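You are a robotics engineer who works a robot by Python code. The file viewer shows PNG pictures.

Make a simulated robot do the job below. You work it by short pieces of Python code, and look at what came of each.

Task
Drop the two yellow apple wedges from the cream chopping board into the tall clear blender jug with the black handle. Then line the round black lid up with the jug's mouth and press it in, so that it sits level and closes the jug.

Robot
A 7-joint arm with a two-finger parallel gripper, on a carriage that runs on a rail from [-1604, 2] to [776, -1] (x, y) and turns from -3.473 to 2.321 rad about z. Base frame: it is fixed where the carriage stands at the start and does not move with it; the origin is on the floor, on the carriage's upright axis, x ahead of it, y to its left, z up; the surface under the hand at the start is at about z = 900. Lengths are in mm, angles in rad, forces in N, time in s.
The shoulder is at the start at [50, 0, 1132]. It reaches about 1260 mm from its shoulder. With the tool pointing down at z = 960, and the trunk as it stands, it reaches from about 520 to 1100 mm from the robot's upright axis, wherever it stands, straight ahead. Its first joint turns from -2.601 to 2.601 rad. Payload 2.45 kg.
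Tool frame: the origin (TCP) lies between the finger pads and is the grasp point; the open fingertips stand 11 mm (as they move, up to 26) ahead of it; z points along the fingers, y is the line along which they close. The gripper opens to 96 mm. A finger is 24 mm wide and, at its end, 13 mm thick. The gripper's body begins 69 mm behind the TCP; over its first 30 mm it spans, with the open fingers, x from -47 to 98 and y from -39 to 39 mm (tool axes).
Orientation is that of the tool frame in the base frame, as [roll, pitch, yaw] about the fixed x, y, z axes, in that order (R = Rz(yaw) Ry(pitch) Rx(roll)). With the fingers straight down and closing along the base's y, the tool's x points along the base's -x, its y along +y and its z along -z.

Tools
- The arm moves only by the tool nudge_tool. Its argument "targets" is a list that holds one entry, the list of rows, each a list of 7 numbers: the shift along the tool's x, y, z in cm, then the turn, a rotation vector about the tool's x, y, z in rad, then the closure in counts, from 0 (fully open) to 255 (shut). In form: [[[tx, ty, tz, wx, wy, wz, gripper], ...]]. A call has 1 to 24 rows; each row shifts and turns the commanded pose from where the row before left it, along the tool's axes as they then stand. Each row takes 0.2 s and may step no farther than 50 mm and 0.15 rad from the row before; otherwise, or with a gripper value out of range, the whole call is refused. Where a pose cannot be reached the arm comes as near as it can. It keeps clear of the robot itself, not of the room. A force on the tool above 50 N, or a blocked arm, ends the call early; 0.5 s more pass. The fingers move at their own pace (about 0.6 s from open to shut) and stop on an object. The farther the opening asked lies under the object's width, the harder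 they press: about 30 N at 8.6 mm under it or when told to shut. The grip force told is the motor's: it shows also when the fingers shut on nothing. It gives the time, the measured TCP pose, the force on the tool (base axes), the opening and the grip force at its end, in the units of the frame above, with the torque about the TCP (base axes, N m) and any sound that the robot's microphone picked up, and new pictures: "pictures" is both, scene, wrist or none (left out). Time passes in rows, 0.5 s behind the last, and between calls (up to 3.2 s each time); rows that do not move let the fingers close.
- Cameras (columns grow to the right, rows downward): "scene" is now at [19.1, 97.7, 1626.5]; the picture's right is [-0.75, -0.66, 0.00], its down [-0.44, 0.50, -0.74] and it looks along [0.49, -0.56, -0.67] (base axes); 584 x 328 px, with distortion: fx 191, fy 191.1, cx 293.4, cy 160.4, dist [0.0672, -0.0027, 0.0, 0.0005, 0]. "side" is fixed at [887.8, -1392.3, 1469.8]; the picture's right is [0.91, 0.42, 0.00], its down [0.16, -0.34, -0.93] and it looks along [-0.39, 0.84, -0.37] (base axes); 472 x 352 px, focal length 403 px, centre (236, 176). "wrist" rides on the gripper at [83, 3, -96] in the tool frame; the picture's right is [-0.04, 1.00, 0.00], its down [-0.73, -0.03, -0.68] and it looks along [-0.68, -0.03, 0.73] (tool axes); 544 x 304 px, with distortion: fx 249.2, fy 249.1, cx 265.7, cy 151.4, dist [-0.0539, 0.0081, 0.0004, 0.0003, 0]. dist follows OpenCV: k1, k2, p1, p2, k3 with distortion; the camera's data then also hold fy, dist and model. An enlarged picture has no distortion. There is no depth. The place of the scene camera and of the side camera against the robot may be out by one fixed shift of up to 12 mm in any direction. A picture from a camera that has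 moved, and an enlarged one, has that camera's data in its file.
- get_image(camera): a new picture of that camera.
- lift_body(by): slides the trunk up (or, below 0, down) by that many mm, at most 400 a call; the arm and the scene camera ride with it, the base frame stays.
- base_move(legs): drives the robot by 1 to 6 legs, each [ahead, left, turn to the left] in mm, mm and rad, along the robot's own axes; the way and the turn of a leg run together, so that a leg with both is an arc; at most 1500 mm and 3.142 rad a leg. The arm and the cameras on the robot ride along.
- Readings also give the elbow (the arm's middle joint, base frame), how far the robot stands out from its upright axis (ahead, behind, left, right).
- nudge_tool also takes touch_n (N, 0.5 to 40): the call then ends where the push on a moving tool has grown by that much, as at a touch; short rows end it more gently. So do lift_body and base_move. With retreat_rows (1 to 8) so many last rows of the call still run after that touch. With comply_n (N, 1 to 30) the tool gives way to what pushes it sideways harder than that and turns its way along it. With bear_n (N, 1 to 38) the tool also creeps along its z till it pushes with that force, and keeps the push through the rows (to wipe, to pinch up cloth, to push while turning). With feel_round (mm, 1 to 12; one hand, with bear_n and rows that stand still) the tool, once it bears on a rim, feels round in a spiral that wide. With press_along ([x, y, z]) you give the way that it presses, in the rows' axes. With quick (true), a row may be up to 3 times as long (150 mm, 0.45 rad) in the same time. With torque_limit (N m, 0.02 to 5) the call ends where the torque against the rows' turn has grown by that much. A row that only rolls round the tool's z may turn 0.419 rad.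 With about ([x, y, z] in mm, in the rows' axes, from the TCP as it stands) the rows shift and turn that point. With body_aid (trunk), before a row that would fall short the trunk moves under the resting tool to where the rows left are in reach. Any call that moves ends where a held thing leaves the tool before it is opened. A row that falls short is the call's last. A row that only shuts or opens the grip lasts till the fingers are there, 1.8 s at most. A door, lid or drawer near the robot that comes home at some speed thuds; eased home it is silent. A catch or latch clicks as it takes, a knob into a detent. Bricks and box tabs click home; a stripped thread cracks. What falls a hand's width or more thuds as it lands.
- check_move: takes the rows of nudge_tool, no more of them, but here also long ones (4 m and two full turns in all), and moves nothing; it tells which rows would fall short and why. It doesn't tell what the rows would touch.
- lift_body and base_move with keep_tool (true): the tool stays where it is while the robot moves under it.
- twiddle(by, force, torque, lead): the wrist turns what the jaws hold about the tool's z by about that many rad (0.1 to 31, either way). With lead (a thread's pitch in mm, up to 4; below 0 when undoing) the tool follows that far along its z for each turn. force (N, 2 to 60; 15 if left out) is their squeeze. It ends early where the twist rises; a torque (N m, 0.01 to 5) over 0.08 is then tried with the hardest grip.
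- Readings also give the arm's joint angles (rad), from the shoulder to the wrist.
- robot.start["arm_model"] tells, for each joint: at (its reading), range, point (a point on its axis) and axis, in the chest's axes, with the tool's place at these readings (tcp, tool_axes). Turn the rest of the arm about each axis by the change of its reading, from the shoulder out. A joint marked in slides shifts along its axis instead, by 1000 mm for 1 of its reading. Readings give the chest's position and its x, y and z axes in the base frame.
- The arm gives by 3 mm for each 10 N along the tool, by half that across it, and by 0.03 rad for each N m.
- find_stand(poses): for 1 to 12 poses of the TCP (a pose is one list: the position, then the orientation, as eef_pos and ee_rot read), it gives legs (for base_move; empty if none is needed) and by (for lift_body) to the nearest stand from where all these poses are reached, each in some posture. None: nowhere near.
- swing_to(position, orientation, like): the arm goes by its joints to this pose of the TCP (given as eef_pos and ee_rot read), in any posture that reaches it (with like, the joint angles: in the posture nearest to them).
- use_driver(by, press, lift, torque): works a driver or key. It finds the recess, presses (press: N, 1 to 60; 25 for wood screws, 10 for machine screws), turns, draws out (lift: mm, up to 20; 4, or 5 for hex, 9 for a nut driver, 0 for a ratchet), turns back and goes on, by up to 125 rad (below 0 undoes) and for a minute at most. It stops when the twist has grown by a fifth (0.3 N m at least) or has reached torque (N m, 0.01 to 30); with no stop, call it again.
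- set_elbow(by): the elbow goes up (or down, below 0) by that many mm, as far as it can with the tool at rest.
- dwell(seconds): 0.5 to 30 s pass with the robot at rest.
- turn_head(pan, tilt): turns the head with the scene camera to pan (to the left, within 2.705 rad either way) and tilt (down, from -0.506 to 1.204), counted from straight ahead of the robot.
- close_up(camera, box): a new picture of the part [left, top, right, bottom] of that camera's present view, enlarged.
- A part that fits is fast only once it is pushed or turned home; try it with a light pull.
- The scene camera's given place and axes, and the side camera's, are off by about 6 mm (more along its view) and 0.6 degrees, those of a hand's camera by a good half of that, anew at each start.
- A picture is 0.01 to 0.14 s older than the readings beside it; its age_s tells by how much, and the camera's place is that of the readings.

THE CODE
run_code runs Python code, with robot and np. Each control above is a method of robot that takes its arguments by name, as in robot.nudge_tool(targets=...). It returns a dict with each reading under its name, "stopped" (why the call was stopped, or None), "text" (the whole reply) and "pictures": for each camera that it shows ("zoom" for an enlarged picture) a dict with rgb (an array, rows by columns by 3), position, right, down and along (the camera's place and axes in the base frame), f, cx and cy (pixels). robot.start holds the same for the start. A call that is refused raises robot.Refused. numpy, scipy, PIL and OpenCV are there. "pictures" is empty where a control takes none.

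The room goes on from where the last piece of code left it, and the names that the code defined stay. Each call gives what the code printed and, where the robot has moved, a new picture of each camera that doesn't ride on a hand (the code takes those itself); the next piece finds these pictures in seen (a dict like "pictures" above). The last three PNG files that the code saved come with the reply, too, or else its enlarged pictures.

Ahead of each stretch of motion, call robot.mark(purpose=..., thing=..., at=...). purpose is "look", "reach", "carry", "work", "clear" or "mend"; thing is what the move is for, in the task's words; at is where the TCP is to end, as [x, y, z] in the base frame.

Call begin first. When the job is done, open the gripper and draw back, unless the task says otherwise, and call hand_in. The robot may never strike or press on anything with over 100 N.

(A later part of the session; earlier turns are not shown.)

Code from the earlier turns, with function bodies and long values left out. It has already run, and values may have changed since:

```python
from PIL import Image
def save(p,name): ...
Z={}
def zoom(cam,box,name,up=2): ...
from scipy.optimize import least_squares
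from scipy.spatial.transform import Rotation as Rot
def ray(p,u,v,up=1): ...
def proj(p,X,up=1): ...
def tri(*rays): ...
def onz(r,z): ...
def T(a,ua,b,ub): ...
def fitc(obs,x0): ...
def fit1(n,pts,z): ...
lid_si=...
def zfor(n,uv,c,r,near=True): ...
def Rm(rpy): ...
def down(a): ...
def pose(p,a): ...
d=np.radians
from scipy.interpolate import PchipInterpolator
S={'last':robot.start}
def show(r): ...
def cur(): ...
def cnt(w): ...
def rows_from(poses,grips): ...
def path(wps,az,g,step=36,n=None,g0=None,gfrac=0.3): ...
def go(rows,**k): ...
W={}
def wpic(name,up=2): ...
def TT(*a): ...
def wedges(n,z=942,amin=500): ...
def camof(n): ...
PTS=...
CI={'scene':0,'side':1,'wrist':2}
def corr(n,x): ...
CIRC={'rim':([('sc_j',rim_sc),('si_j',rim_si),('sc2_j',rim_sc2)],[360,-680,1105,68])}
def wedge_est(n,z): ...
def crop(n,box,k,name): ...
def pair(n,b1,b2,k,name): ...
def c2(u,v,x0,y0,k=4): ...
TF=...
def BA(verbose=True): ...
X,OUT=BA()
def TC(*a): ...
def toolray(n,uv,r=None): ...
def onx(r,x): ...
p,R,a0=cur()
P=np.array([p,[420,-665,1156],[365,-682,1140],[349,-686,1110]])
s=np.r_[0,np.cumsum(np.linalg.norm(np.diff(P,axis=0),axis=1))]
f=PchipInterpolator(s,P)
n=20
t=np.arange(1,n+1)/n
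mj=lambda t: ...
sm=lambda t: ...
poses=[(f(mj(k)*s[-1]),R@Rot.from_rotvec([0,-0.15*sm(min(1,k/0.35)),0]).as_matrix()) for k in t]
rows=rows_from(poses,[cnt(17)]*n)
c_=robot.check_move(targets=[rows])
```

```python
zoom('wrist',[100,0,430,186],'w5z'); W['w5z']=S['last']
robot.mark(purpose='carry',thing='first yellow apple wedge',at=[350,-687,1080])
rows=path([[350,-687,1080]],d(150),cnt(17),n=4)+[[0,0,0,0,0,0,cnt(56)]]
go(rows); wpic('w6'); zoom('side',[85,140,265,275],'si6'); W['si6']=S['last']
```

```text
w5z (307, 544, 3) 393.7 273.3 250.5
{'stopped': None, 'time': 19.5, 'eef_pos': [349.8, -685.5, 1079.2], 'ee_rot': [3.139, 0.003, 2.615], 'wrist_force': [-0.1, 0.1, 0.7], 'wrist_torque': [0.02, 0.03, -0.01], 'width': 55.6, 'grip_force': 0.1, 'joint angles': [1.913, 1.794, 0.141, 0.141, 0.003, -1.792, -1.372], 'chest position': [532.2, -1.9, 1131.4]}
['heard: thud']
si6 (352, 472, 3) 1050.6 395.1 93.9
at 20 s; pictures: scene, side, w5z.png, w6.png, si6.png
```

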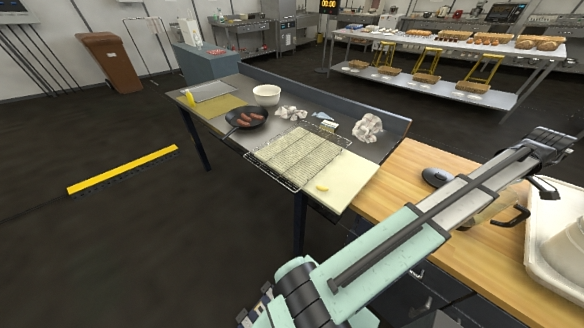

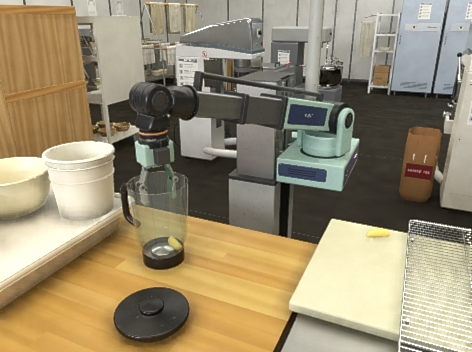

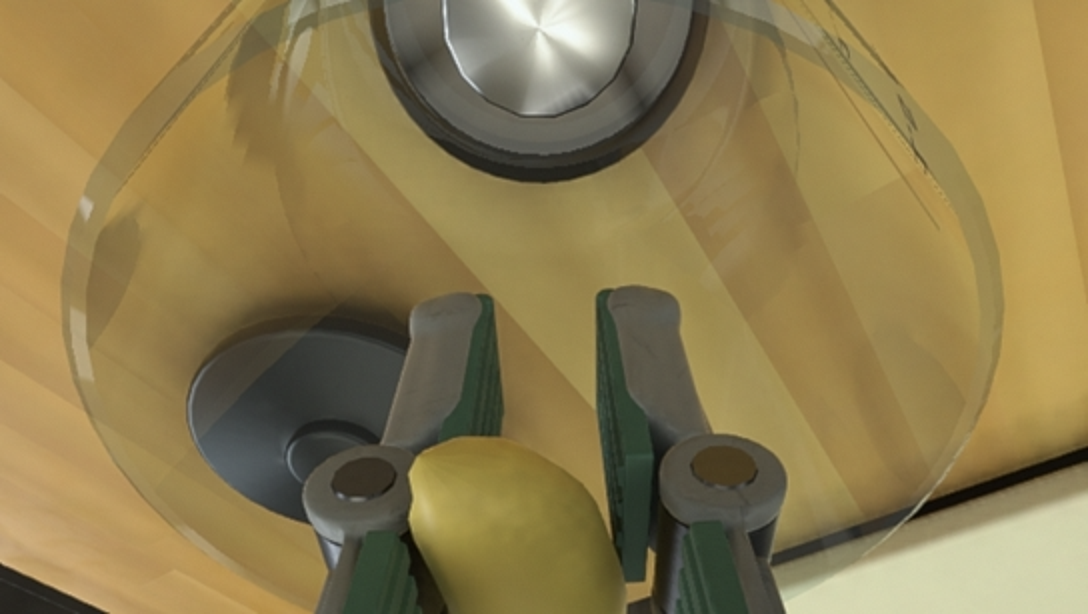

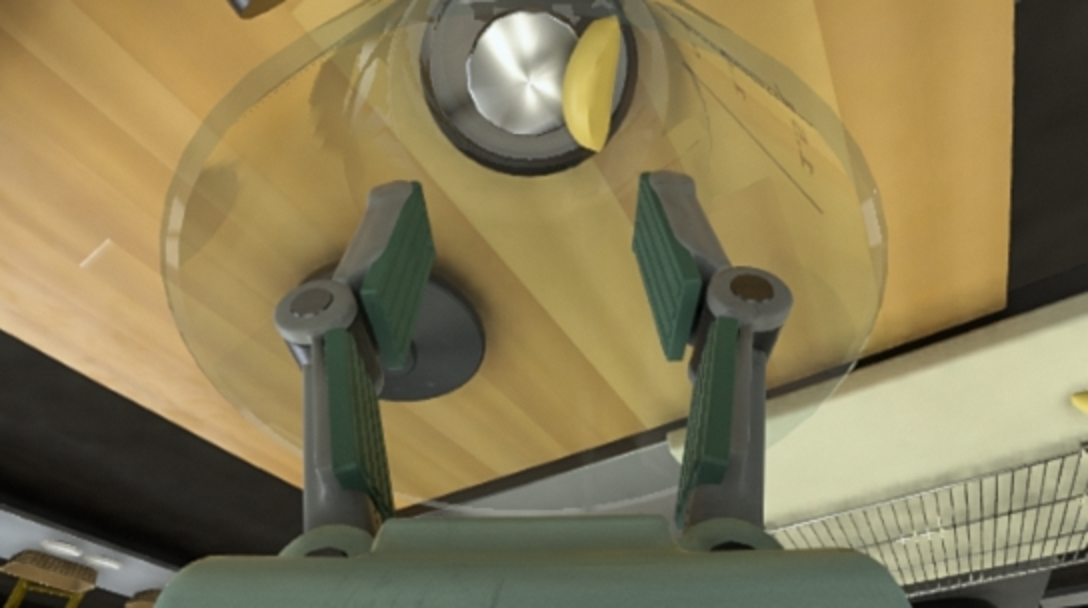

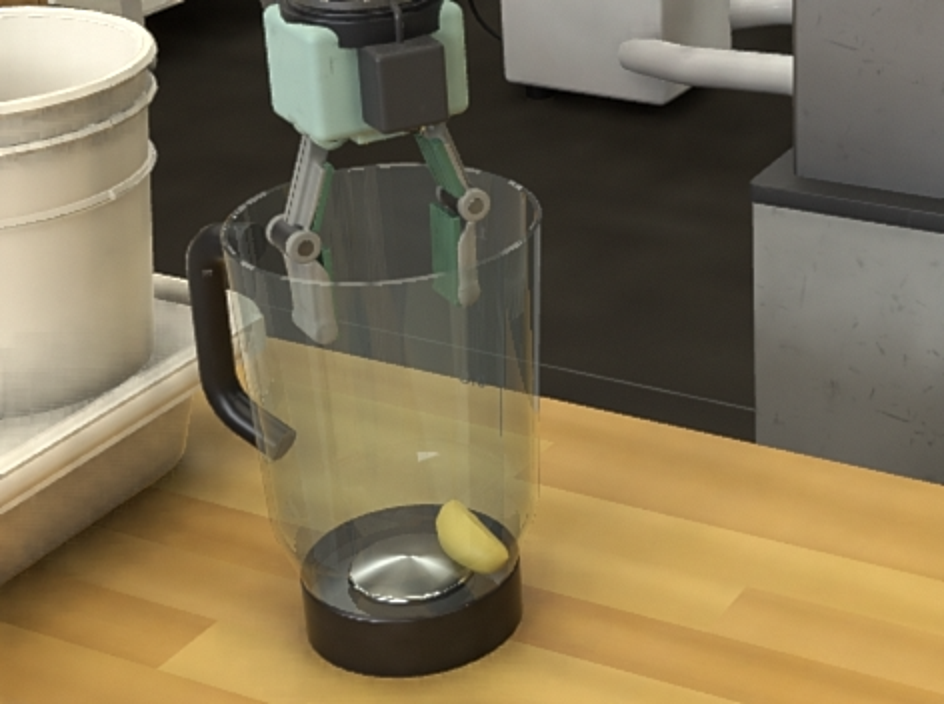

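```python
zoom('wrist',[70,0,460,270],'w6z'); W['w6z']=S['last']; W['si3']=W['w3']
crop('si3',(150,140,440,290),4,'c1.png'); crop('w3',(170,35,520,195),3,'c2.png');
```

```text
w6z (307, 544, 3) 270.1 273.0 172.9
at 20 s; pictures: w6z.png, c1.png, c2.png
```

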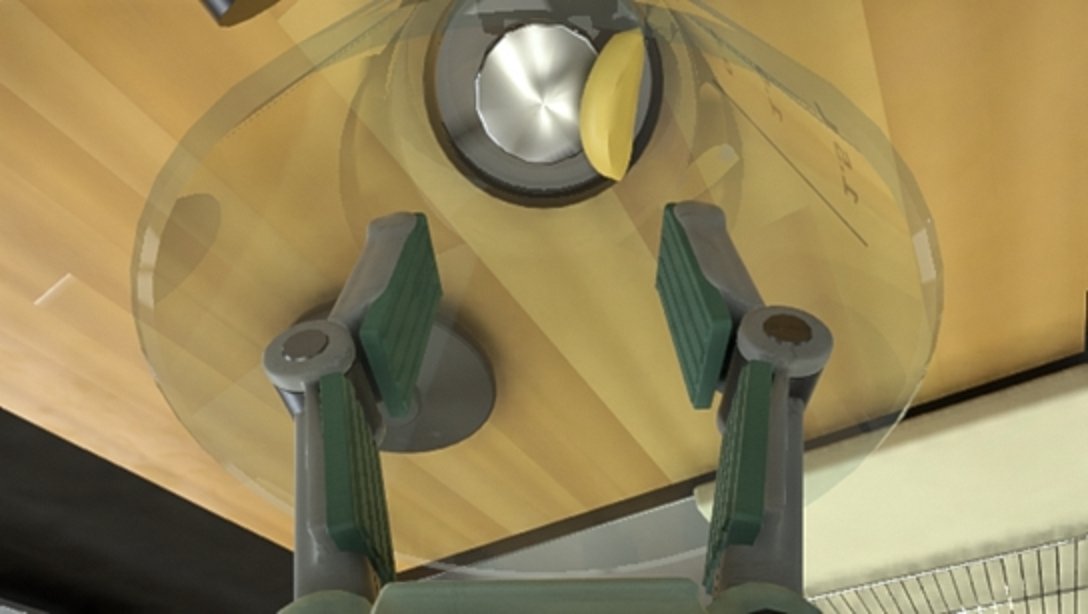

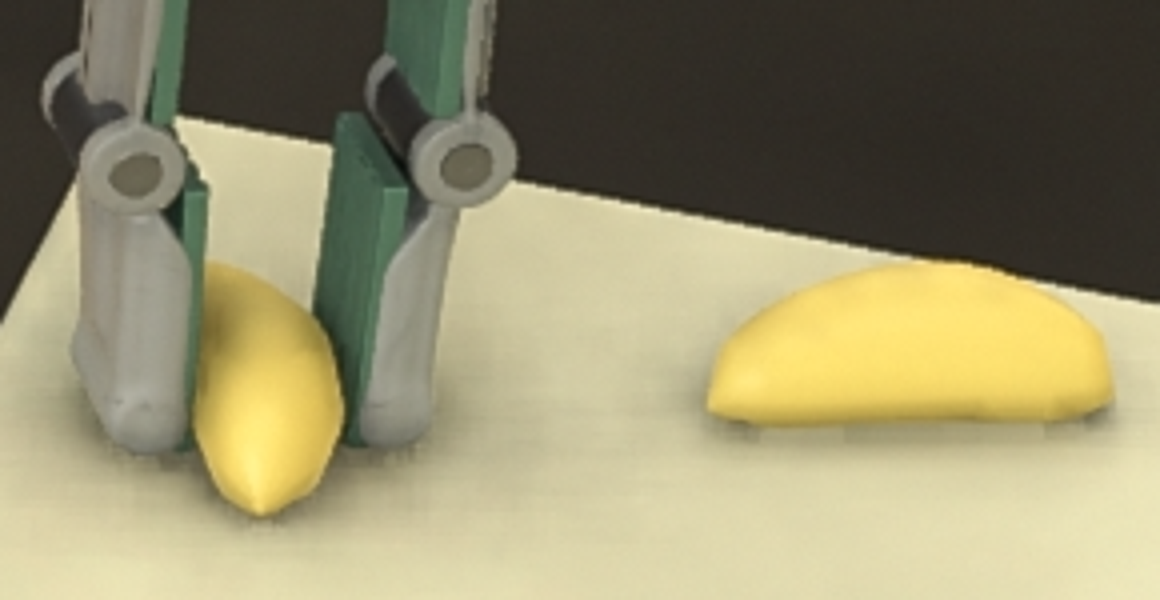

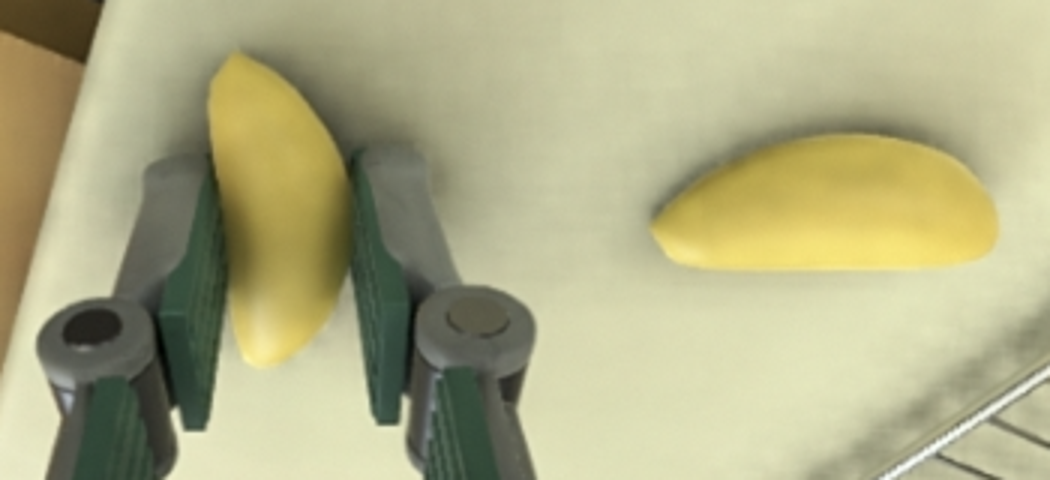

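```python
TF+=[('w3',c2(92,327,170,35,3),'pin',1,-1),('w3',c2(478,316,170,35,3),'pin',1,1),('si3',c2(136,174,150,140),'pin',-1,-1),('si3',c2(467,166,150,140),'pin',-1,1),
('si3',c2(192,449,150,140),'tip',-1,-1),('si3',c2(345,446,150,140),'tip',-1,1),
('si4b',(346,371),'pin',-1,-1),('si4b',(571,323),'pin',-1,1),('w4z',(299,236),'pin',1,-1),('w4z',(787,220),'pin',1,1),('si4b',(414,630),'tip',-1,-1),('si4b',(508,607),'tip',-1,1),('si4b',(430,562),'tip',1,1),
('si5',(387,331),'pin',-1,-1),('si5',(525,301),'pin',-1,1),('si6',(304,247),'pin',-1,-1),('si6',(475,205),'pin',-1,1),('w6z',(305,345),'pin',1,-1),('w6z',(787,327),'pin',1,1)]
PTS['cone']+= [('w5z',(540,30)),('w6z',(543,101))]
PTS['knob']+= [('w4l',(526,409)),('sc5',(299,260))]
PTS['Bm']+=[('w3',c2(651,226,170,35,3)),('w4',(962,232))]
PTS['foot']+=[('w3',(1058,288))]
PTS['s1']=[('sc_j',(919,248)),('sc2_j',(684,164)),('w5',(137,179)),('w6z',(70,274))]
PTS['s2']=[('sc_j',(885,285)),('sc2_j',(673,209)),('w5',(112,205)),('w6z',(35,303))]
CIRC['rim'][0].append(('w5z',[(76,300),(78,360),(85,210),(125,140),(185,75),(270,20),(100,435),(150,505),(200,550),(790,22),(880,80),(945,160),(985,250),(991,330),(978,410),(940,480),(880,540)]))
CIRC['rim'][0].append(('w6z',[(148,245),(142,300),(155,365),(185,430),(230,478),(170,180),(220,115),(300,55),(370,22),(780,55),(850,110),(900,175),(927,260),(928,330),(905,405),(860,465),(450,569),(560,575),(660,563)]))
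rim_si5=[(217,430),(230,400),(270,371),(330,348),(570,329),(650,353),(688,395),(680,425),(645,452),(560,484),(480,499),(400,504),(320,497),(250,474)]
CIRC['rim'][0].append(('si5',rim_si5))
def corr(n,x):
    p=dict(Z[n]); e=x[6*CI[camof(n)]:][:6]
    M=np.stack([p['right'],p['down'],p['along']],1); p['position']=np.array(p['position'])+M@e[:3]
    M=M@Rot.from_rotvec(e[3:]).as_matrix(); p['right'],p['down'],p['along']=M.T; return p
def BA():
    names=list(PTS); cn=list(CIRC); N=27
    x0=np.r_[X[:18],13,12,-46,11,26,0,52,10,0,np.concatenate([TT(*PTS[k])[0] for k in names]),np.concatenate([CIRC[k][1] for k in cn])]
    sig=np.r_[[6,6,10,.008,.008,.008]*2,[3,3,7,.005,.005,.005]]
    def cr(n,uv):
        o,dd=ray(Z[n],*uv,2); p=Z[n]; M=np.stack([p['right'],p['down'],p['along']],1); return (CI[camof(n)],o,M,np.linalg.solve(M,dd))
    tf=[(cr(n,uv),np.array(W[n]['eef_pos']),Rm(W[n]['ee_rot']),W[n]['width']/2,k,sx,sy) for n,uv,k,sx,sy in TF]
    pt=[[cr(n,uv) for n,uv in PTS[k]] for k in names]
    ci=[[(cr(n,uv),1.2 if n[0]=='w' else 2.5) for n,pts in CIRC[k][0] for uv in pts] for k in cn]
    def res(x):
        Rs=[Rot.from_rotvec(x[6*i+3:6*i+6]).as_matrix() for i in range(3)]
        def rr(c): i,o,M,v=c; return o+M@x[6*i:6*i+3],M@(Rs[i]@v)
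        r=list(x[:18]/sig)+[(x[22]-26)/1.0,x[23]/0.7,(x[24]-52)/10,(x[25]-10)/10,x[26]]
        def add(c,P,s):
            o,dd=rr(c); e=P-o; D=e@dd; r.extend((e-D*dd)/(s+D*(0.003 if c[0]==2 and s>0.4 else 0.0007)))
        for c,p,R,h,k,sx,sy in tf:
            tz=x[22]-x[24]+np.sqrt(max(1,x[24]**2-(h-x[25])**2))
            t=np.array([sx*x[18],sy*(h+x[19]),tz+x[20]]) if k=='pin' else np.array([sx*x[21],sy*(h+x[23]),tz])
            add(c,p+R@t,0.3)
        for i,L in enumerate(pt):
            for c in L: add(c,x[N+3*i:N+3+3*i],0.6)
        b=N+3*len(names)
        for i,L in enumerate(ci):
            q=x[b+4*i:b+4*i+4]
            for c,s in L:
                P=onz(rr(c),q[2]); r.append((np.hypot(*(P[:2]-q[:2]))-q[3])/s)
        return np.array(r)
    s=least_squares(res,x0,loss='soft_l1',x_scale='jac',max_nfev=30); x=s.x
    print('cost',round(s.cost,1),len(s.fun)); print(x[:18].reshape(3,6).round(4)); print('tool',x[18:26].round(1),'tip z',{w_:round(x[22]-x[24]+np.sqrt(x[24]**2-(w_/2-x[25])**2),1) for w_ in (96,70,60,56,48,23,17)})
    out={k:x[N+3*i:N+3+3*i] for i,k in enumerate(names)}; b=N+3*len(names)
    out.update({k:x[b+4*i:b+4*i+4] for i,k in enumerate(cn)})
    for k in out: print(k,out[k].round(1))
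    return x,out
X,OUT=BA()
print('corner',TC(('sc_w',(565,570)),('si_w',(143,167)),('sc2_w',(640,600)),('w1',(888,194))))
print('far corner',TC(('sc_0',(586,249)),('si_r',(240,513)),('w1',(414,453))))
for n in ('w2','w3','sc2_w'): wedge_est(n,943)
```

```text
cost 113.7 339
[[ 1.6813  1.0349 -3.1844  0.001   0.0077 -0.0077]
 [-7.2733  7.5935  1.8363  0.0021 -0.0015  0.0034]
 [ 0.677   3.7195  9.5285  0.0047 -0.0019  0.0018]]
tool [ 12.6  13.1 -46.5  11.9  26.4   0.2  45.9  12.4] tip z {96: np.float64(9.5), 70: np.float64(20.5), 60: np.float64(22.9), 56: np.float64(23.7), 48: np.float64(24.9), 23: np.float64(26.4), 17: np.float64(26.3)}
An [ 721.6 -441.6  934.1]
Af [ 750.6 -498.8  936.7]
Bm [ 804.3 -439.7  935.3]
foot [ 911.7 -418.   940.7]
cone [ 354.3 -690.9  932.2]
knob [ 458.2 -884.   936.1]
h1 [ 277.9 -687.6 1078.5]
s1 [  291.8 -1034.4   899.7]
s2 [  290.8 -1000.4   900.1]
rim [ 354.7 -690.9 1104.1   69. ]
corner (array([ 701.7, -372.8,  928.5]), [1.7, 1.6, 1.7, 1.2])
far corner (array([ 702. , -756.1,  926.5]), [1.4, 0.4, 1.6])
w2 [190. 272.] mean [ 641.6 -563. ] boxc [ 626.7 -594.6] size [134.3 316.4] az 66.1
w2 [496. 167.] mean [ 738.8 -462.1] boxc [ 740.9 -463.7] size [23.3 61.2] az 117.7
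w2 [793. 164.] mean [ 825.7 -419.6] boxc [ 826.1 -418.6] size [25.9 62.1] az 23.8
w3 [196. 276.] mean [ 656.8 -527.1] boxc [ 649.  -538.1] size [ 97.9 198.7] az 59.9
w3 [523. 206.] mean [ 737.  -461.8] boxc [ 739.5 -465.2] size [20.6 62.5] az 117.9
w3 [895. 209.] mean [ 824.3 -420.9] boxc [ 825.4 -419.9] size [27.3 65.1] az 21.9
w3 [ 35. 466.] mean [ 587.4 -677.3] boxc [ 585.7 -680. ] size [34.2 75.8] az 91.7
w3 [172. 445.] mean [ 648.5 -626.4] boxc [ 649.8 -628.1] size [27.  45.5] az 179.0
sc2_w [1014.  314.] mean [ 671.7 -513.4] boxc [ 668.7 -522.2] size [ 37.4 173.8] az 91.3
sc2_w [364. 214.] mean [ 827.5 -417.3] boxc [ 826.9 -416.3] size [30.8 60.6] az 26.1
sc2_w [713. 290.] mean [ 738.8 -462.2] boxc [ 740.4 -461.8] size [24.1 66.9] az 116.5
at 20 s; pictures: none, as the robot has not moved
```

```python
from scipy import ndimage as ndi
def ymask(n,Pc):
    im=np.asarray(Z[n]['rgb']).astype(float); sat=(im[...,0]-im[...,2])/np.maximum(im[...,0],1)
    m=(sat>0.33)&(im[...,0]>110); l,k=ndi.label(ndi.binary_fill_holes(m)); u,v=proj(corr(n,X),Pc)[0]
    return ndi.binary_fill_holes(ndi.binary_closing(l==l[int(v),int(u)],iterations=2)).astype(float)
def slices(Pc,az,views,ss=(-10,0,10)):
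    ax=np.array([np.cos(az),np.sin(az),0]); nn=np.array([-np.sin(az),np.cos(az),0]); out=[]
    g=np.arange(-20,20,0.1); U,V=np.meshgrid(g,-g)
    cols=[(255,0,0),(0,160,0),(0,0,255),(200,0,200),(0,170,170),(255,140,0),(0,0,0)]
    for s_ in ss:
        P=Pc+s_*ax+U.reshape(-1,1)*nn+V.reshape(-1,1)*np.array([0,0,1.]); img=np.full((400,400,3),255,np.uint8); Ms=[]
        for n in views:
            uv=proj(corr(n,X),P); Ms.append(ndi.map_coordinates(ymask(n,Pc),[uv[:,1],uv[:,0]],order=1).reshape(400,400)>0.5)
        img[np.all(Ms,0)]=(250,230,120)
        for M,c in zip(Ms,cols): img[M&~ndi.binary_erosion(M,border_value=1)]=c
        img[int((Pc[2]-931)*10+200),:]=128; out.append(img)
    return np.hstack(out)
a=slices(np.array([826.5,-419,940]),d(24.5),['w2','w3','si_w','sc2_w','sc_w','w1','w4'])
b=slices(np.array([740.5,-465,940]),d(297),['w2','w2','si_w','sc2_w','sc_w'])
Image.fromarray(np.vstack([a,b])).save('hull.png')
crop('si5',(160,110,290,210),7,'c1.png'); zoom('wrist',[250,0,350,85],'w6b');
```

```text
w6b (307, 544, 3) 862.5 150.0 538.1
at 20 s; pictures: hull.png, c1.png, w6b.png
```

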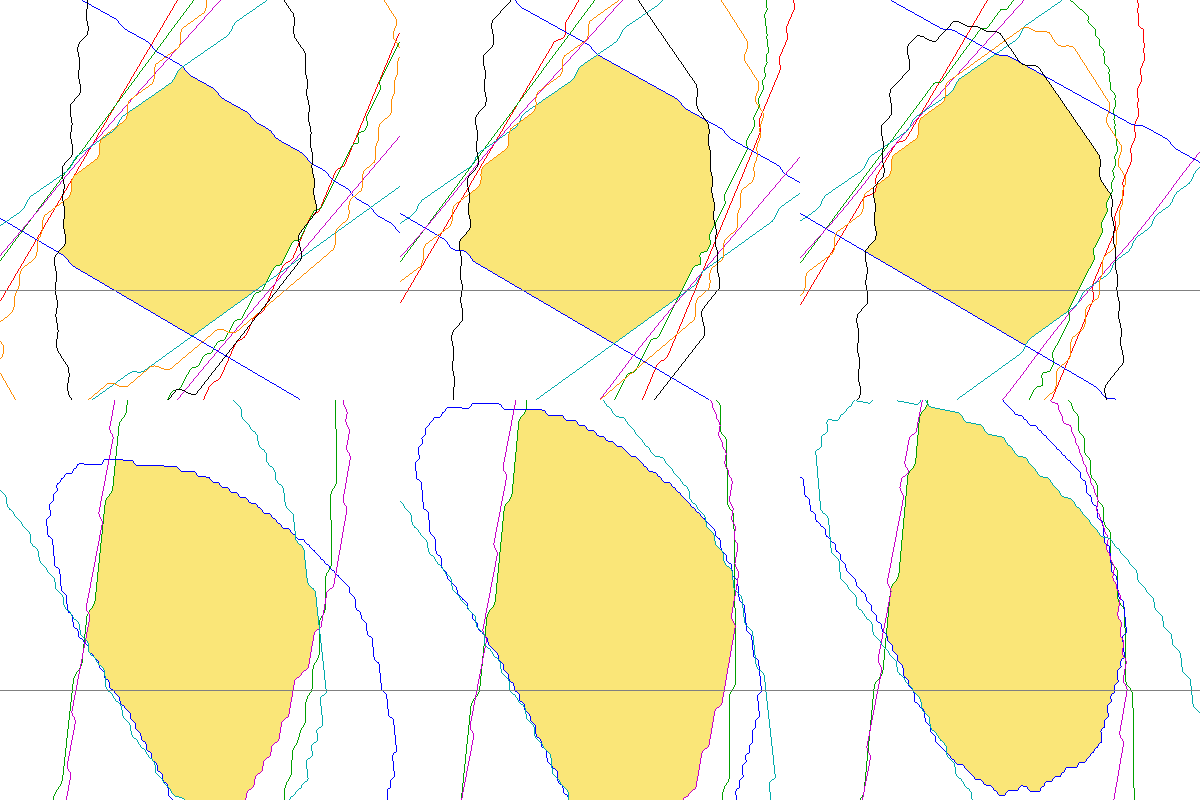

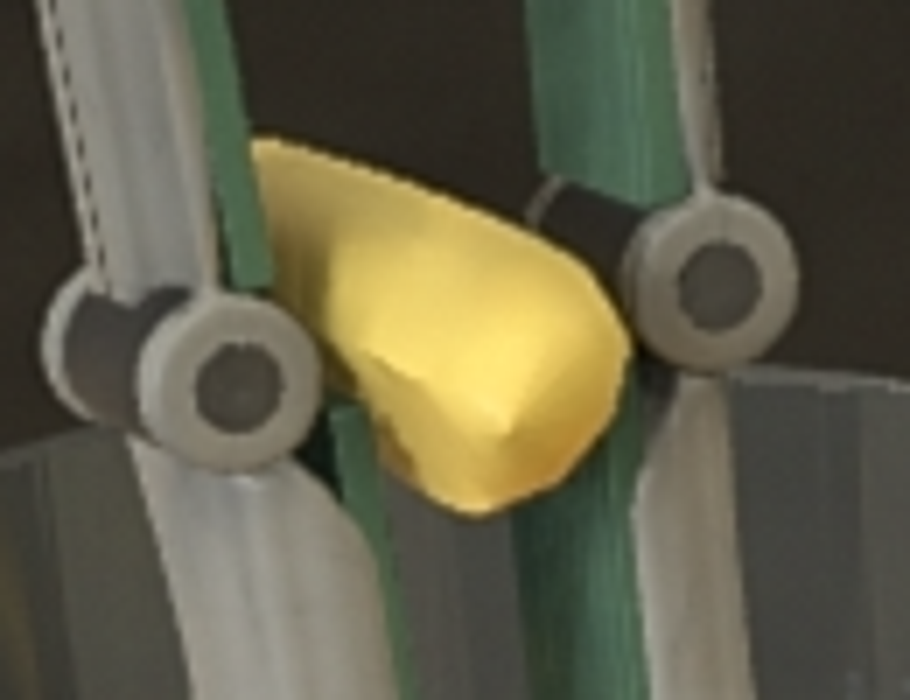

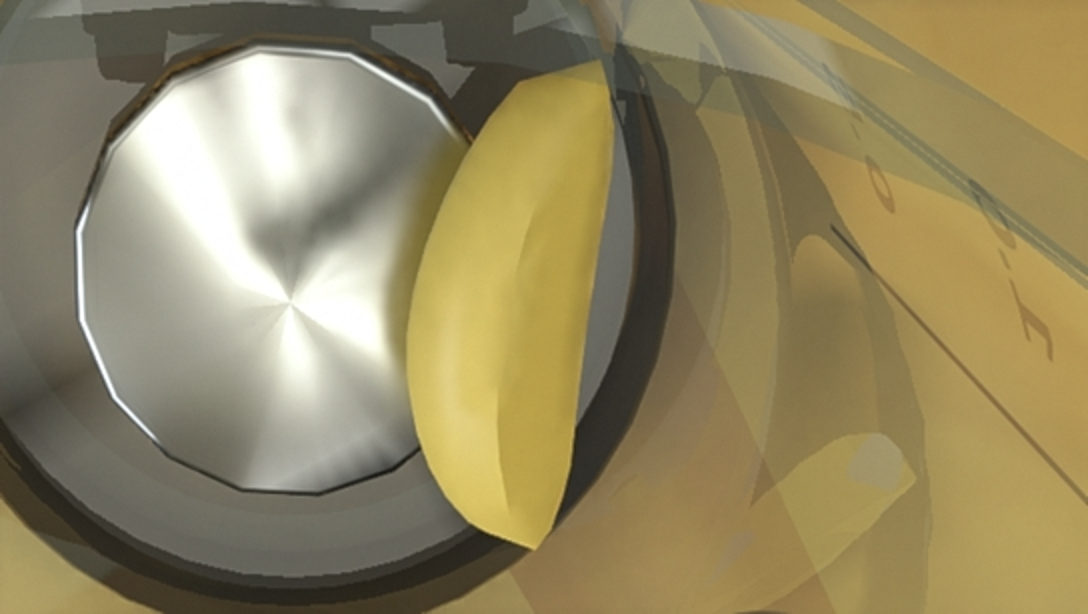

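```python
robot.mark(purpose='reach',thing='second yellow apple wedge',at=[826.5,-419.5,961])
rows=path([[354,-688,1125],[400,-675,1158],[520,-625,1150],[720,-510,1075],[810,-432,1022],[826.5,-419.5,990]],d(204.5),cnt(56),n=20)
print(np.abs(np.array(rows)[:,:3]).max(), np.linalg.norm(np.array(rows)[:,:3],axis=1).max())
c_=robot.check_move(targets=[rows]); print(len(rows),c_['text'])
if 'every row' in c_['text']:
    go(rows); wpic('w7'); zoom('side',[320,180,430,262],'si7'); W['si7']=S['last']; wedge_est('w7',939)
```

```text
3.2747673683188765 4.0893452568553235
20 every row is in reach
{'stopped': None, 'time': 24.4, 'eef_pos': [823.5, -418.1, 990.8], 'ee_rot': [-3.14, 0.0, -2.708], 'wrist_force': [0.7, -0.3, -0.1], 'wrist_torque': [0.0, 0.0, 0.0], 'width': 55.6, 'grip_force': 0.1, 'joint angles': [1.059, 1.723, 0.014, 0.014, 0.0, -1.721, -1.478], 'chest position': [532.2, -1.9, 1131.4]}
si7 (352, 472, 3) 1729.0 -360.4 -17.1
w7 [518. 165.] mean [ 826.9 -421.8] boxc [ 828.8 -419.4] size [23.7 64.3] az 28.4
at 24 s; pictures: scene, side, w7.png, si7.png
```

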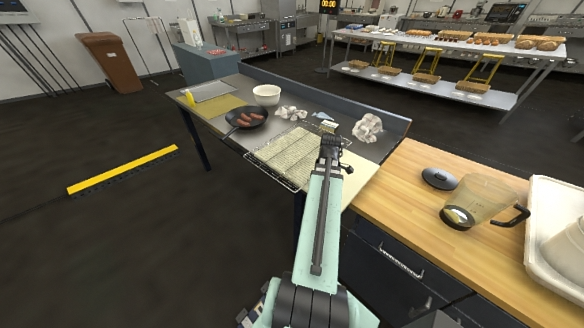

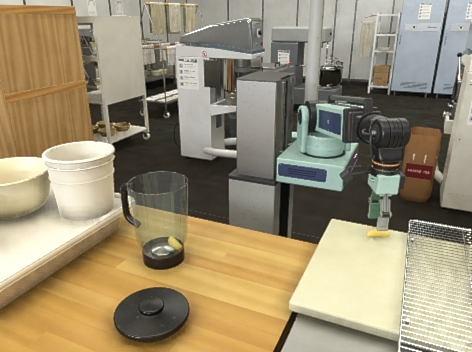

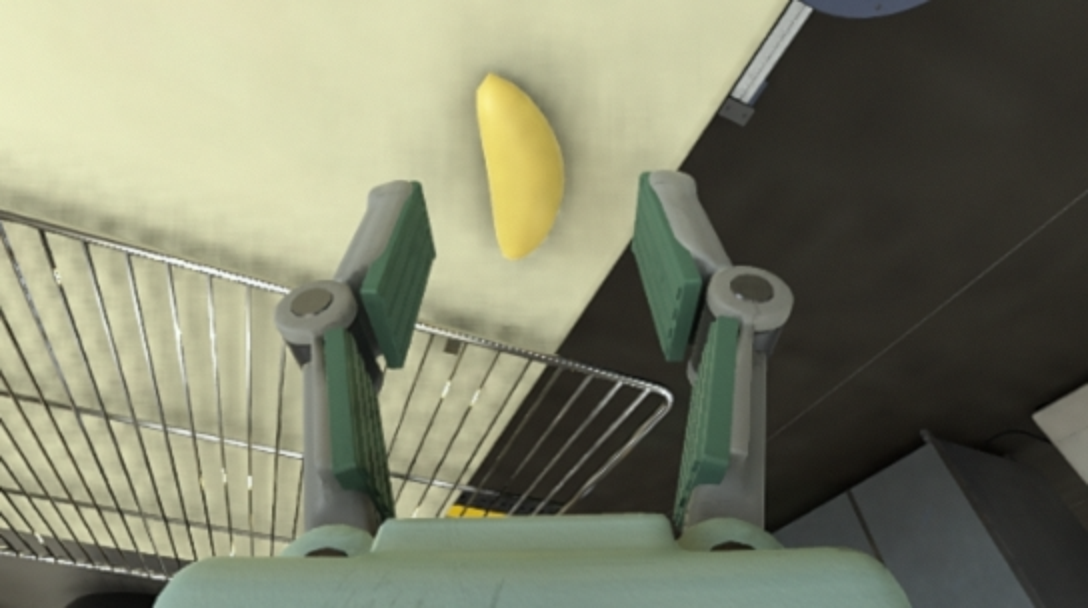

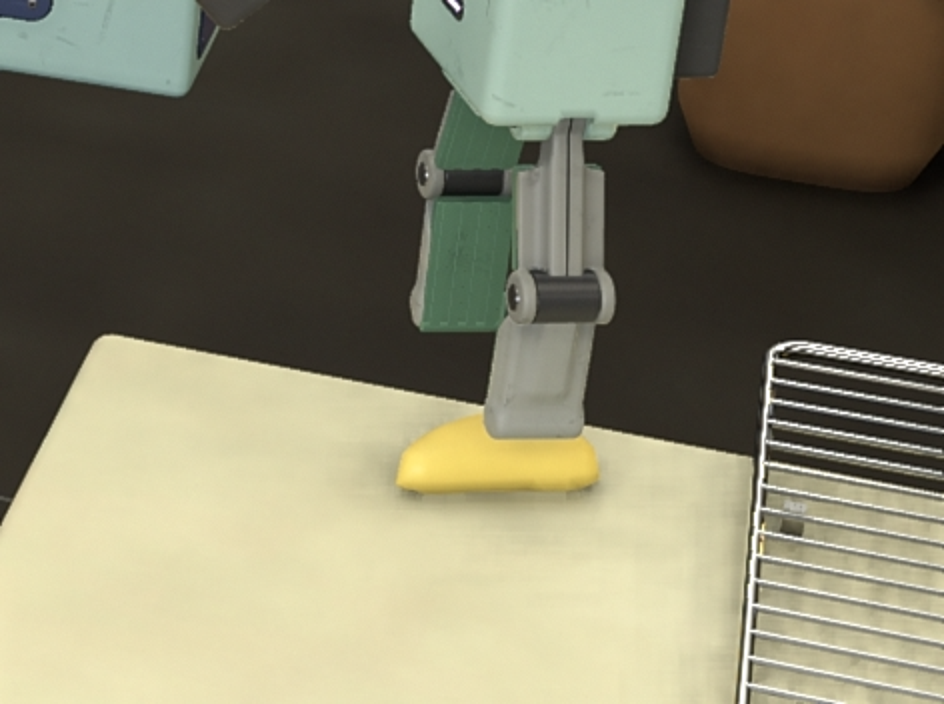

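```python
c7=corr('w7',X); e=onz(ray(c7,500,243,2),936)-onz(ray(c7,477,110,2),936); azB=np.arctan2(e[1],e[0])+np.pi; print(np.degrees(azB))
assert abs(azB-d(206))<d(5)
robot.mark(purpose='reach',thing='second yellow apple wedge',at=[829,-419.3,960.5])
rows=path([[828,-419.2,975],[829,-419.3,960.5]],azB,cnt(56),n=4)
r=go(rows,touch_n=5)
if r['stopped'] is None and r['eef_pos'][2]<962.5:
    r=go([[0,0,0,0,0,0,201]])
wpic('w8');
```

```text
208.02357391157568
{'stopped': None, 'time': 26.2, 'eef_pos': [829.8, -419.7, 959.1], 'ee_rot': [3.137, -0.003, -2.655], 'wrist_force': [-0.6, -0.3, -0.5], 'wrist_torque': [-0.03, -0.03, -0.01], 'width': 55.6, 'grip_force': 0.0, 'joint angles': [1.052, 1.663, 0.014, 0.014, -0.002, -1.665, -1.525], 'chest position': [532.2, -1.9, 1131.4]}
{'stopped': None, 'time': 27.1, 'eef_pos': [829.9, -419.7, 959.3], 'ee_rot': [3.139, -0.003, -2.655], 'wrist_force': [0.8, 0.4, 1.9], 'wrist_torque': [0.0, -0.04, 0.02], 'width': 24.2, 'grip_force': 8.5, 'joint angles': [1.051, 1.663, 0.014, 0.014, -0.002, -1.665, -1.525], 'chest position': [532.2, -1.9, 1131.4]}
['mean force: [0.04, -0.09, 0.57]']
at 27 s; pictures: scene, side, w8.png
```

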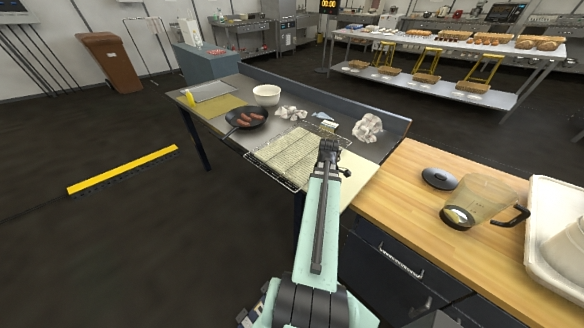

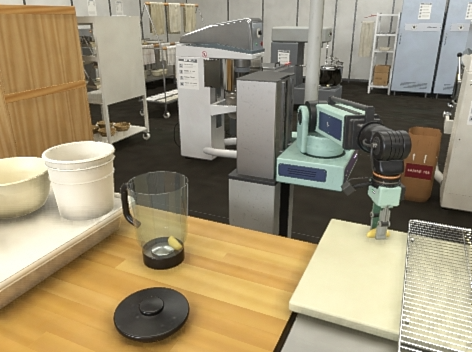

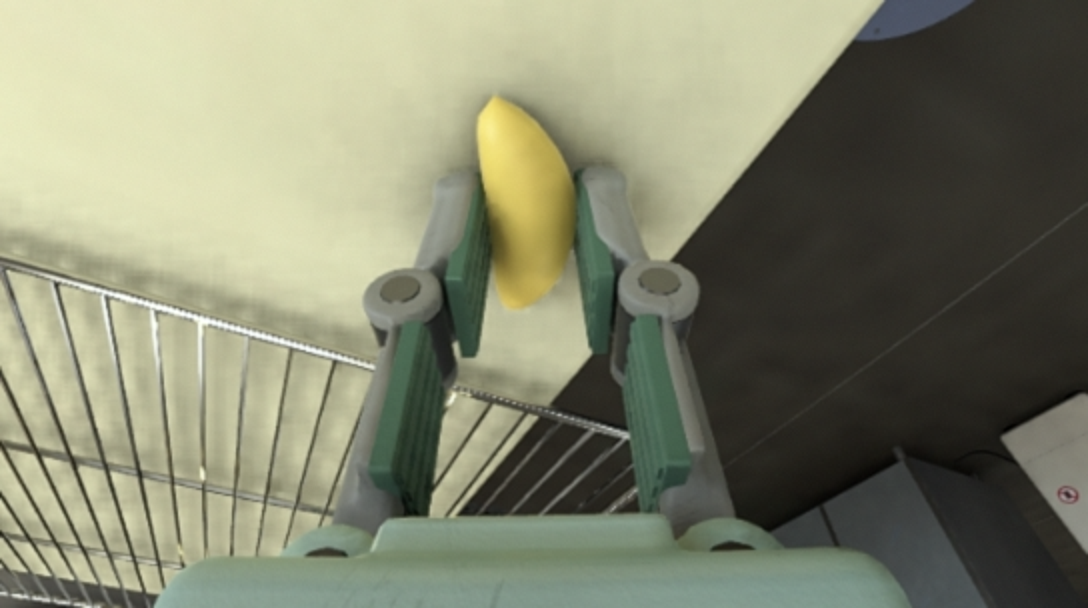

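```python
def path2(wps,az,g,vmax=48,ramp=(0.35,0.7),rot=(0,1)):
    p,R,a0=cur(); P=np.array([p]+[np.array(w_,float) for w_ in wps])
    s=np.r_[0,np.cumsum(np.linalg.norm(np.diff(P,axis=0),axis=1))]; f=PchipInterpolator(s,P)
    u=np.linspace(0,s[-1],1000); L=np.r_[0,np.cumsum(np.linalg.norm(np.diff(f(u),axis=0),axis=1))]
    m=max(0,int(np.ceil(L[-1]/vmax-2*sum(ramp)))); v=np.r_[ramp,np.ones(m),ramp[::-1]]; e=np.cumsum(v)/v.sum()
    Q=down(az) if np.isscalar(az) else az; rv=Rot.from_matrix(R.T@Q).as_rotvec()
    poses=[(f(np.interp(k*L[-1],L,u)),R@Rot.from_rotvec(rv*np.clip((k-rot[0])/(rot[1]-rot[0]),0,1)).as_matrix()) for k in e]
    return rows_from(poses,[g(k) if callable(g) else g for k in e]),np.array([q for q,_ in poses])
rows,pp=path2([[824,-428,995],[740,-545,1070],[540,-655,1146],[420,-684,1156],[365,-690,1135],[354,-691,1092]],d(185),201,rot=(0.08,0.85))
print(pp.round())
c_=robot.check_move(targets=[rows]); print(len(rows),c_['text'])
if 'every row' in c_['text']:
    robot.mark(purpose='carry',thing='second yellow apple wedge',at=[354,-691,1092])
    r=go(rows)
    if r['stopped'] is None and np.linalg.norm(np.array(r['eef_pos'])-[354,-691,1092])<8:
        r=go([[0,0,0,0,0,0,cnt(56)]])
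    wpic('w9'); zoom('side',[85,140,265,275],'si9'); W['si9']=S['last']
```

```text
[[ 828. -422.  976.]
 [ 820. -434. 1005.]
 [ 799. -468. 1032.]
 [ 774. -505. 1050.]
 [ 746. -540. 1067.]
 [ 712. -568. 1086.]
 [ 675. -592. 1104.]
 [ 636. -614. 1120.]
 [ 595. -634. 1134.]
 [ 551. -651. 1144.]
 [ 506. -665. 1150.]
 [ 460. -677. 1155.]
 [ 413. -685. 1156.]
 [ 369. -690. 1139.]
 [ 355. -691. 1109.]
 [ 354. -691. 1092.]]
16 every row is in reach
{'stopped': None, 'time': 30.9, 'eef_pos': [354.7, -690.7, 1091.0], 'ee_rot': [-3.141, 0.001, -3.05], 'wrist_force': [-0.1, -0.8, -0.8], 'wrist_torque': [-0.01, 0.01, 0.01], 'width': 24.2, 'grip_force': 9.0, 'joint angles': [1.904, 1.808, 0.145, 0.145, 0.002, -1.808, -1.979], 'chest position': [532.2, -1.9, 1131.4]}
{'stopped': None, 'time': 31.7, 'eef_pos': [354.7, -690.9, 1090.8], 'ee_rot': [-3.141, 0.001, -3.05], 'wrist_force': [0.5, -0.4, 0.2], 'wrist_torque': [0.01, 0.02, -0.01], 'width': 55.6, 'grip_force': 0.1, 'joint angles': [1.904, 1.808, 0.145, 0.145, 0.002, -1.808, -1.979], 'chest position': [532.2, -1.9, 1131.3]}
['mean force: [-0.16, 0.14, -0.46]', 'heard: thud']
si9 (352, 472, 3) 1050.6 395.1 93.9
at 32 s; pictures: scene, side, w9.png, si9.png
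```

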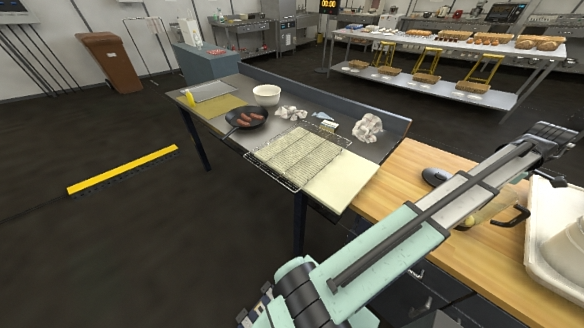

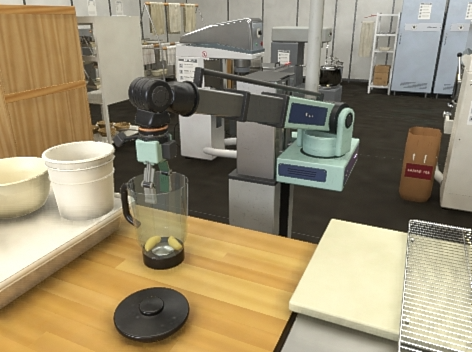

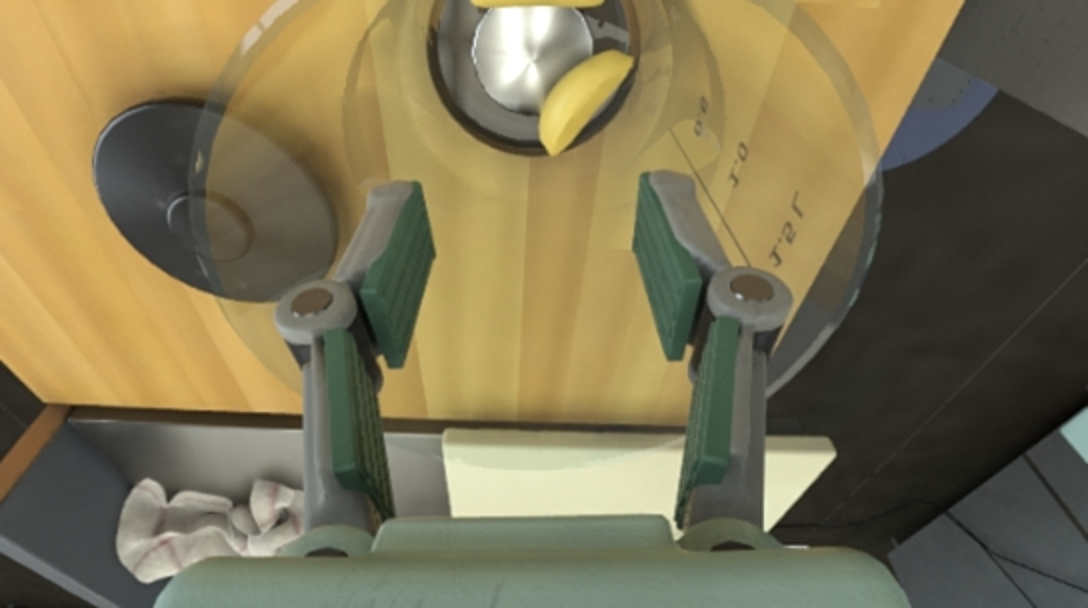

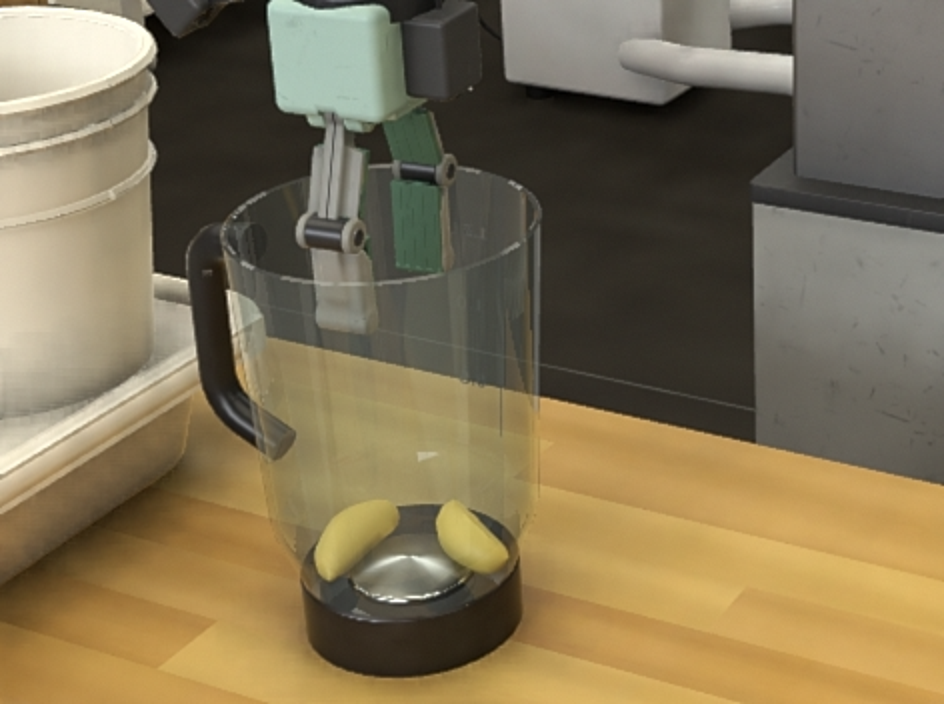

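```python
def fitC(obs,x0,fixr=None,fixz=None):
    rs=[ray(corr(n,X),u,v,2) for n,pts in obs for u,v in pts]
    def res(x):
        z=x[2] if fixz is None else fixz; r_=x[3] if fixr is None else fixr
        return [np.hypot(*(onz(r,z)[:2]-x[:2]))-r_ for r in rs]
    s=least_squares(res,x0); return s.x.round(1),np.std(s.fun).round(2)
rim_w9=[(188,200),(195,130),(225,68),(280,3),(195,270),(230,335),(280,385),(540,470),(480,467),(620,463),(790,384),(845,320),(877,245),(882,170),(860,90),(800,8)]
print('rim outer w9',fitC([('w9',rim_w9)],[355,-691,1105,70],fixz=1104.5))
print('knob foot',fitC([('si_l',[(350,328),(380,352),(440,366),(500,358),(550,335),(585,298)]),('w1_l',[(100,313),(150,298),(210,303),(280,323),(340,360),(372,398)]),('w4l',[(480,315),(520,312),(570,328),(610,362),(630,405)])],[458,-884,923,24]))
print('lid edge bottom',fitC([('si_l',[(105,490),(160,558),(250,603),(400,622),(540,603),(680,548),(790,462),(838,380)]),('w1_l',[(30,57),(140,66),(280,100),(420,155),(540,228),(640,318),(678,400)]),('w4l',[(520,110),(600,140),(700,202),(770,278),(812,355)])],[458,-884,910,73]))
print('lid edge top',fitC([('si_l',lid_si),('w1_l',[(30,103),(200,130),(350,182),(480,250),(590,340),(640,430),(630,500),(560,540),(440,550),(260,522),(80,460)]),('w4l',[(270,250),(285,340),(350,445),(440,520),(560,570),(680,578),(770,537),(806,450),(790,340),(720,240),(620,168),(500,125)])],[458,-884,920,73]))
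print('plug bottom',fitC([('si_l',[(350,625),(430,630),(520,618),(600,592),(640,572)]),('w1_l',[(170,60),(280,80),(400,120),(500,175),(580,238),(630,295)])],[458,-884,900,64],fixz=900))
rows,pp=path2([[356,-694,1130],[385,-745,1153],[435,-840,1125],[455,-879,1050],[458,-884,985]],d(185),lambda k:cnt(56) if k<0.3 else cnt(70),vmax=42)
print(pp.round()); c_=robot.check_move(targets=[rows]); print(len(rows),c_['text'])
if 'every row' in c_['text']:
    robot.mark(purpose='reach',thing='round black lid',at=[458,-884,950])
    go(rows); wpic('w10'); zoom('side',[70,150,270,350],'si10'); W['si10']=S['last']; zoom('wrist',[175,30,355,131],'w10z'); W['w10z']=S['last']
```

```text
rim outer w9 (array([ 354.2, -690.2, 1105. ,   69.2]), np.float64(0.64))
knob foot (array([ 458.1, -884.1,  925. ,   23.5]), np.float64(0.71))
lid edge bottom (array([ 458.7, -884.3,  910. ,   73.1]), np.float64(0.55))
lid edge top (array([ 458.2, -884.4,  920.4,   72.8]), np.float64(0.97))
plug bottom (array([ 458.1, -884. ,  900. ,   64.5]), np.float64(0.48))
[[ 355. -691. 1105.]
 [ 357. -695. 1133.]
 [ 375. -727. 1150.]
 [ 394. -762. 1152.]
 [ 413. -798. 1144.]
 [ 431. -831. 1130.]
 [ 444. -858. 1104.]
 [ 453. -875. 1068.]
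 [ 457. -882. 1028.]
 [ 458. -884.  999.]
 [ 458. -884.  985.]]
11 every row is in reach
{'stopped': None, 'time': 34.8, 'eef_pos': [458.6, -886.1, 985.1], 'ee_rot': [3.14, 0.0, -3.059], 'wrist_force': [-0.6, -0.1, -0.3], 'wrist_torque': [0.03, -0.01, 0.01], 'width': 69.5, 'grip_force': 0.1, 'joint angles': [1.724, 1.648, 0.218, 0.218, 0.0, -1.651, -1.792], 'chest position': [532.2, -1.9, 1131.4]}
si10 (352, 472, 3) 709.2 352.2 45.8
w10z (307, 544, 3) 738.2 274.1 367.4
at 35 s; pictures: scene, side, w10.png, si10.png, w10z.png
```

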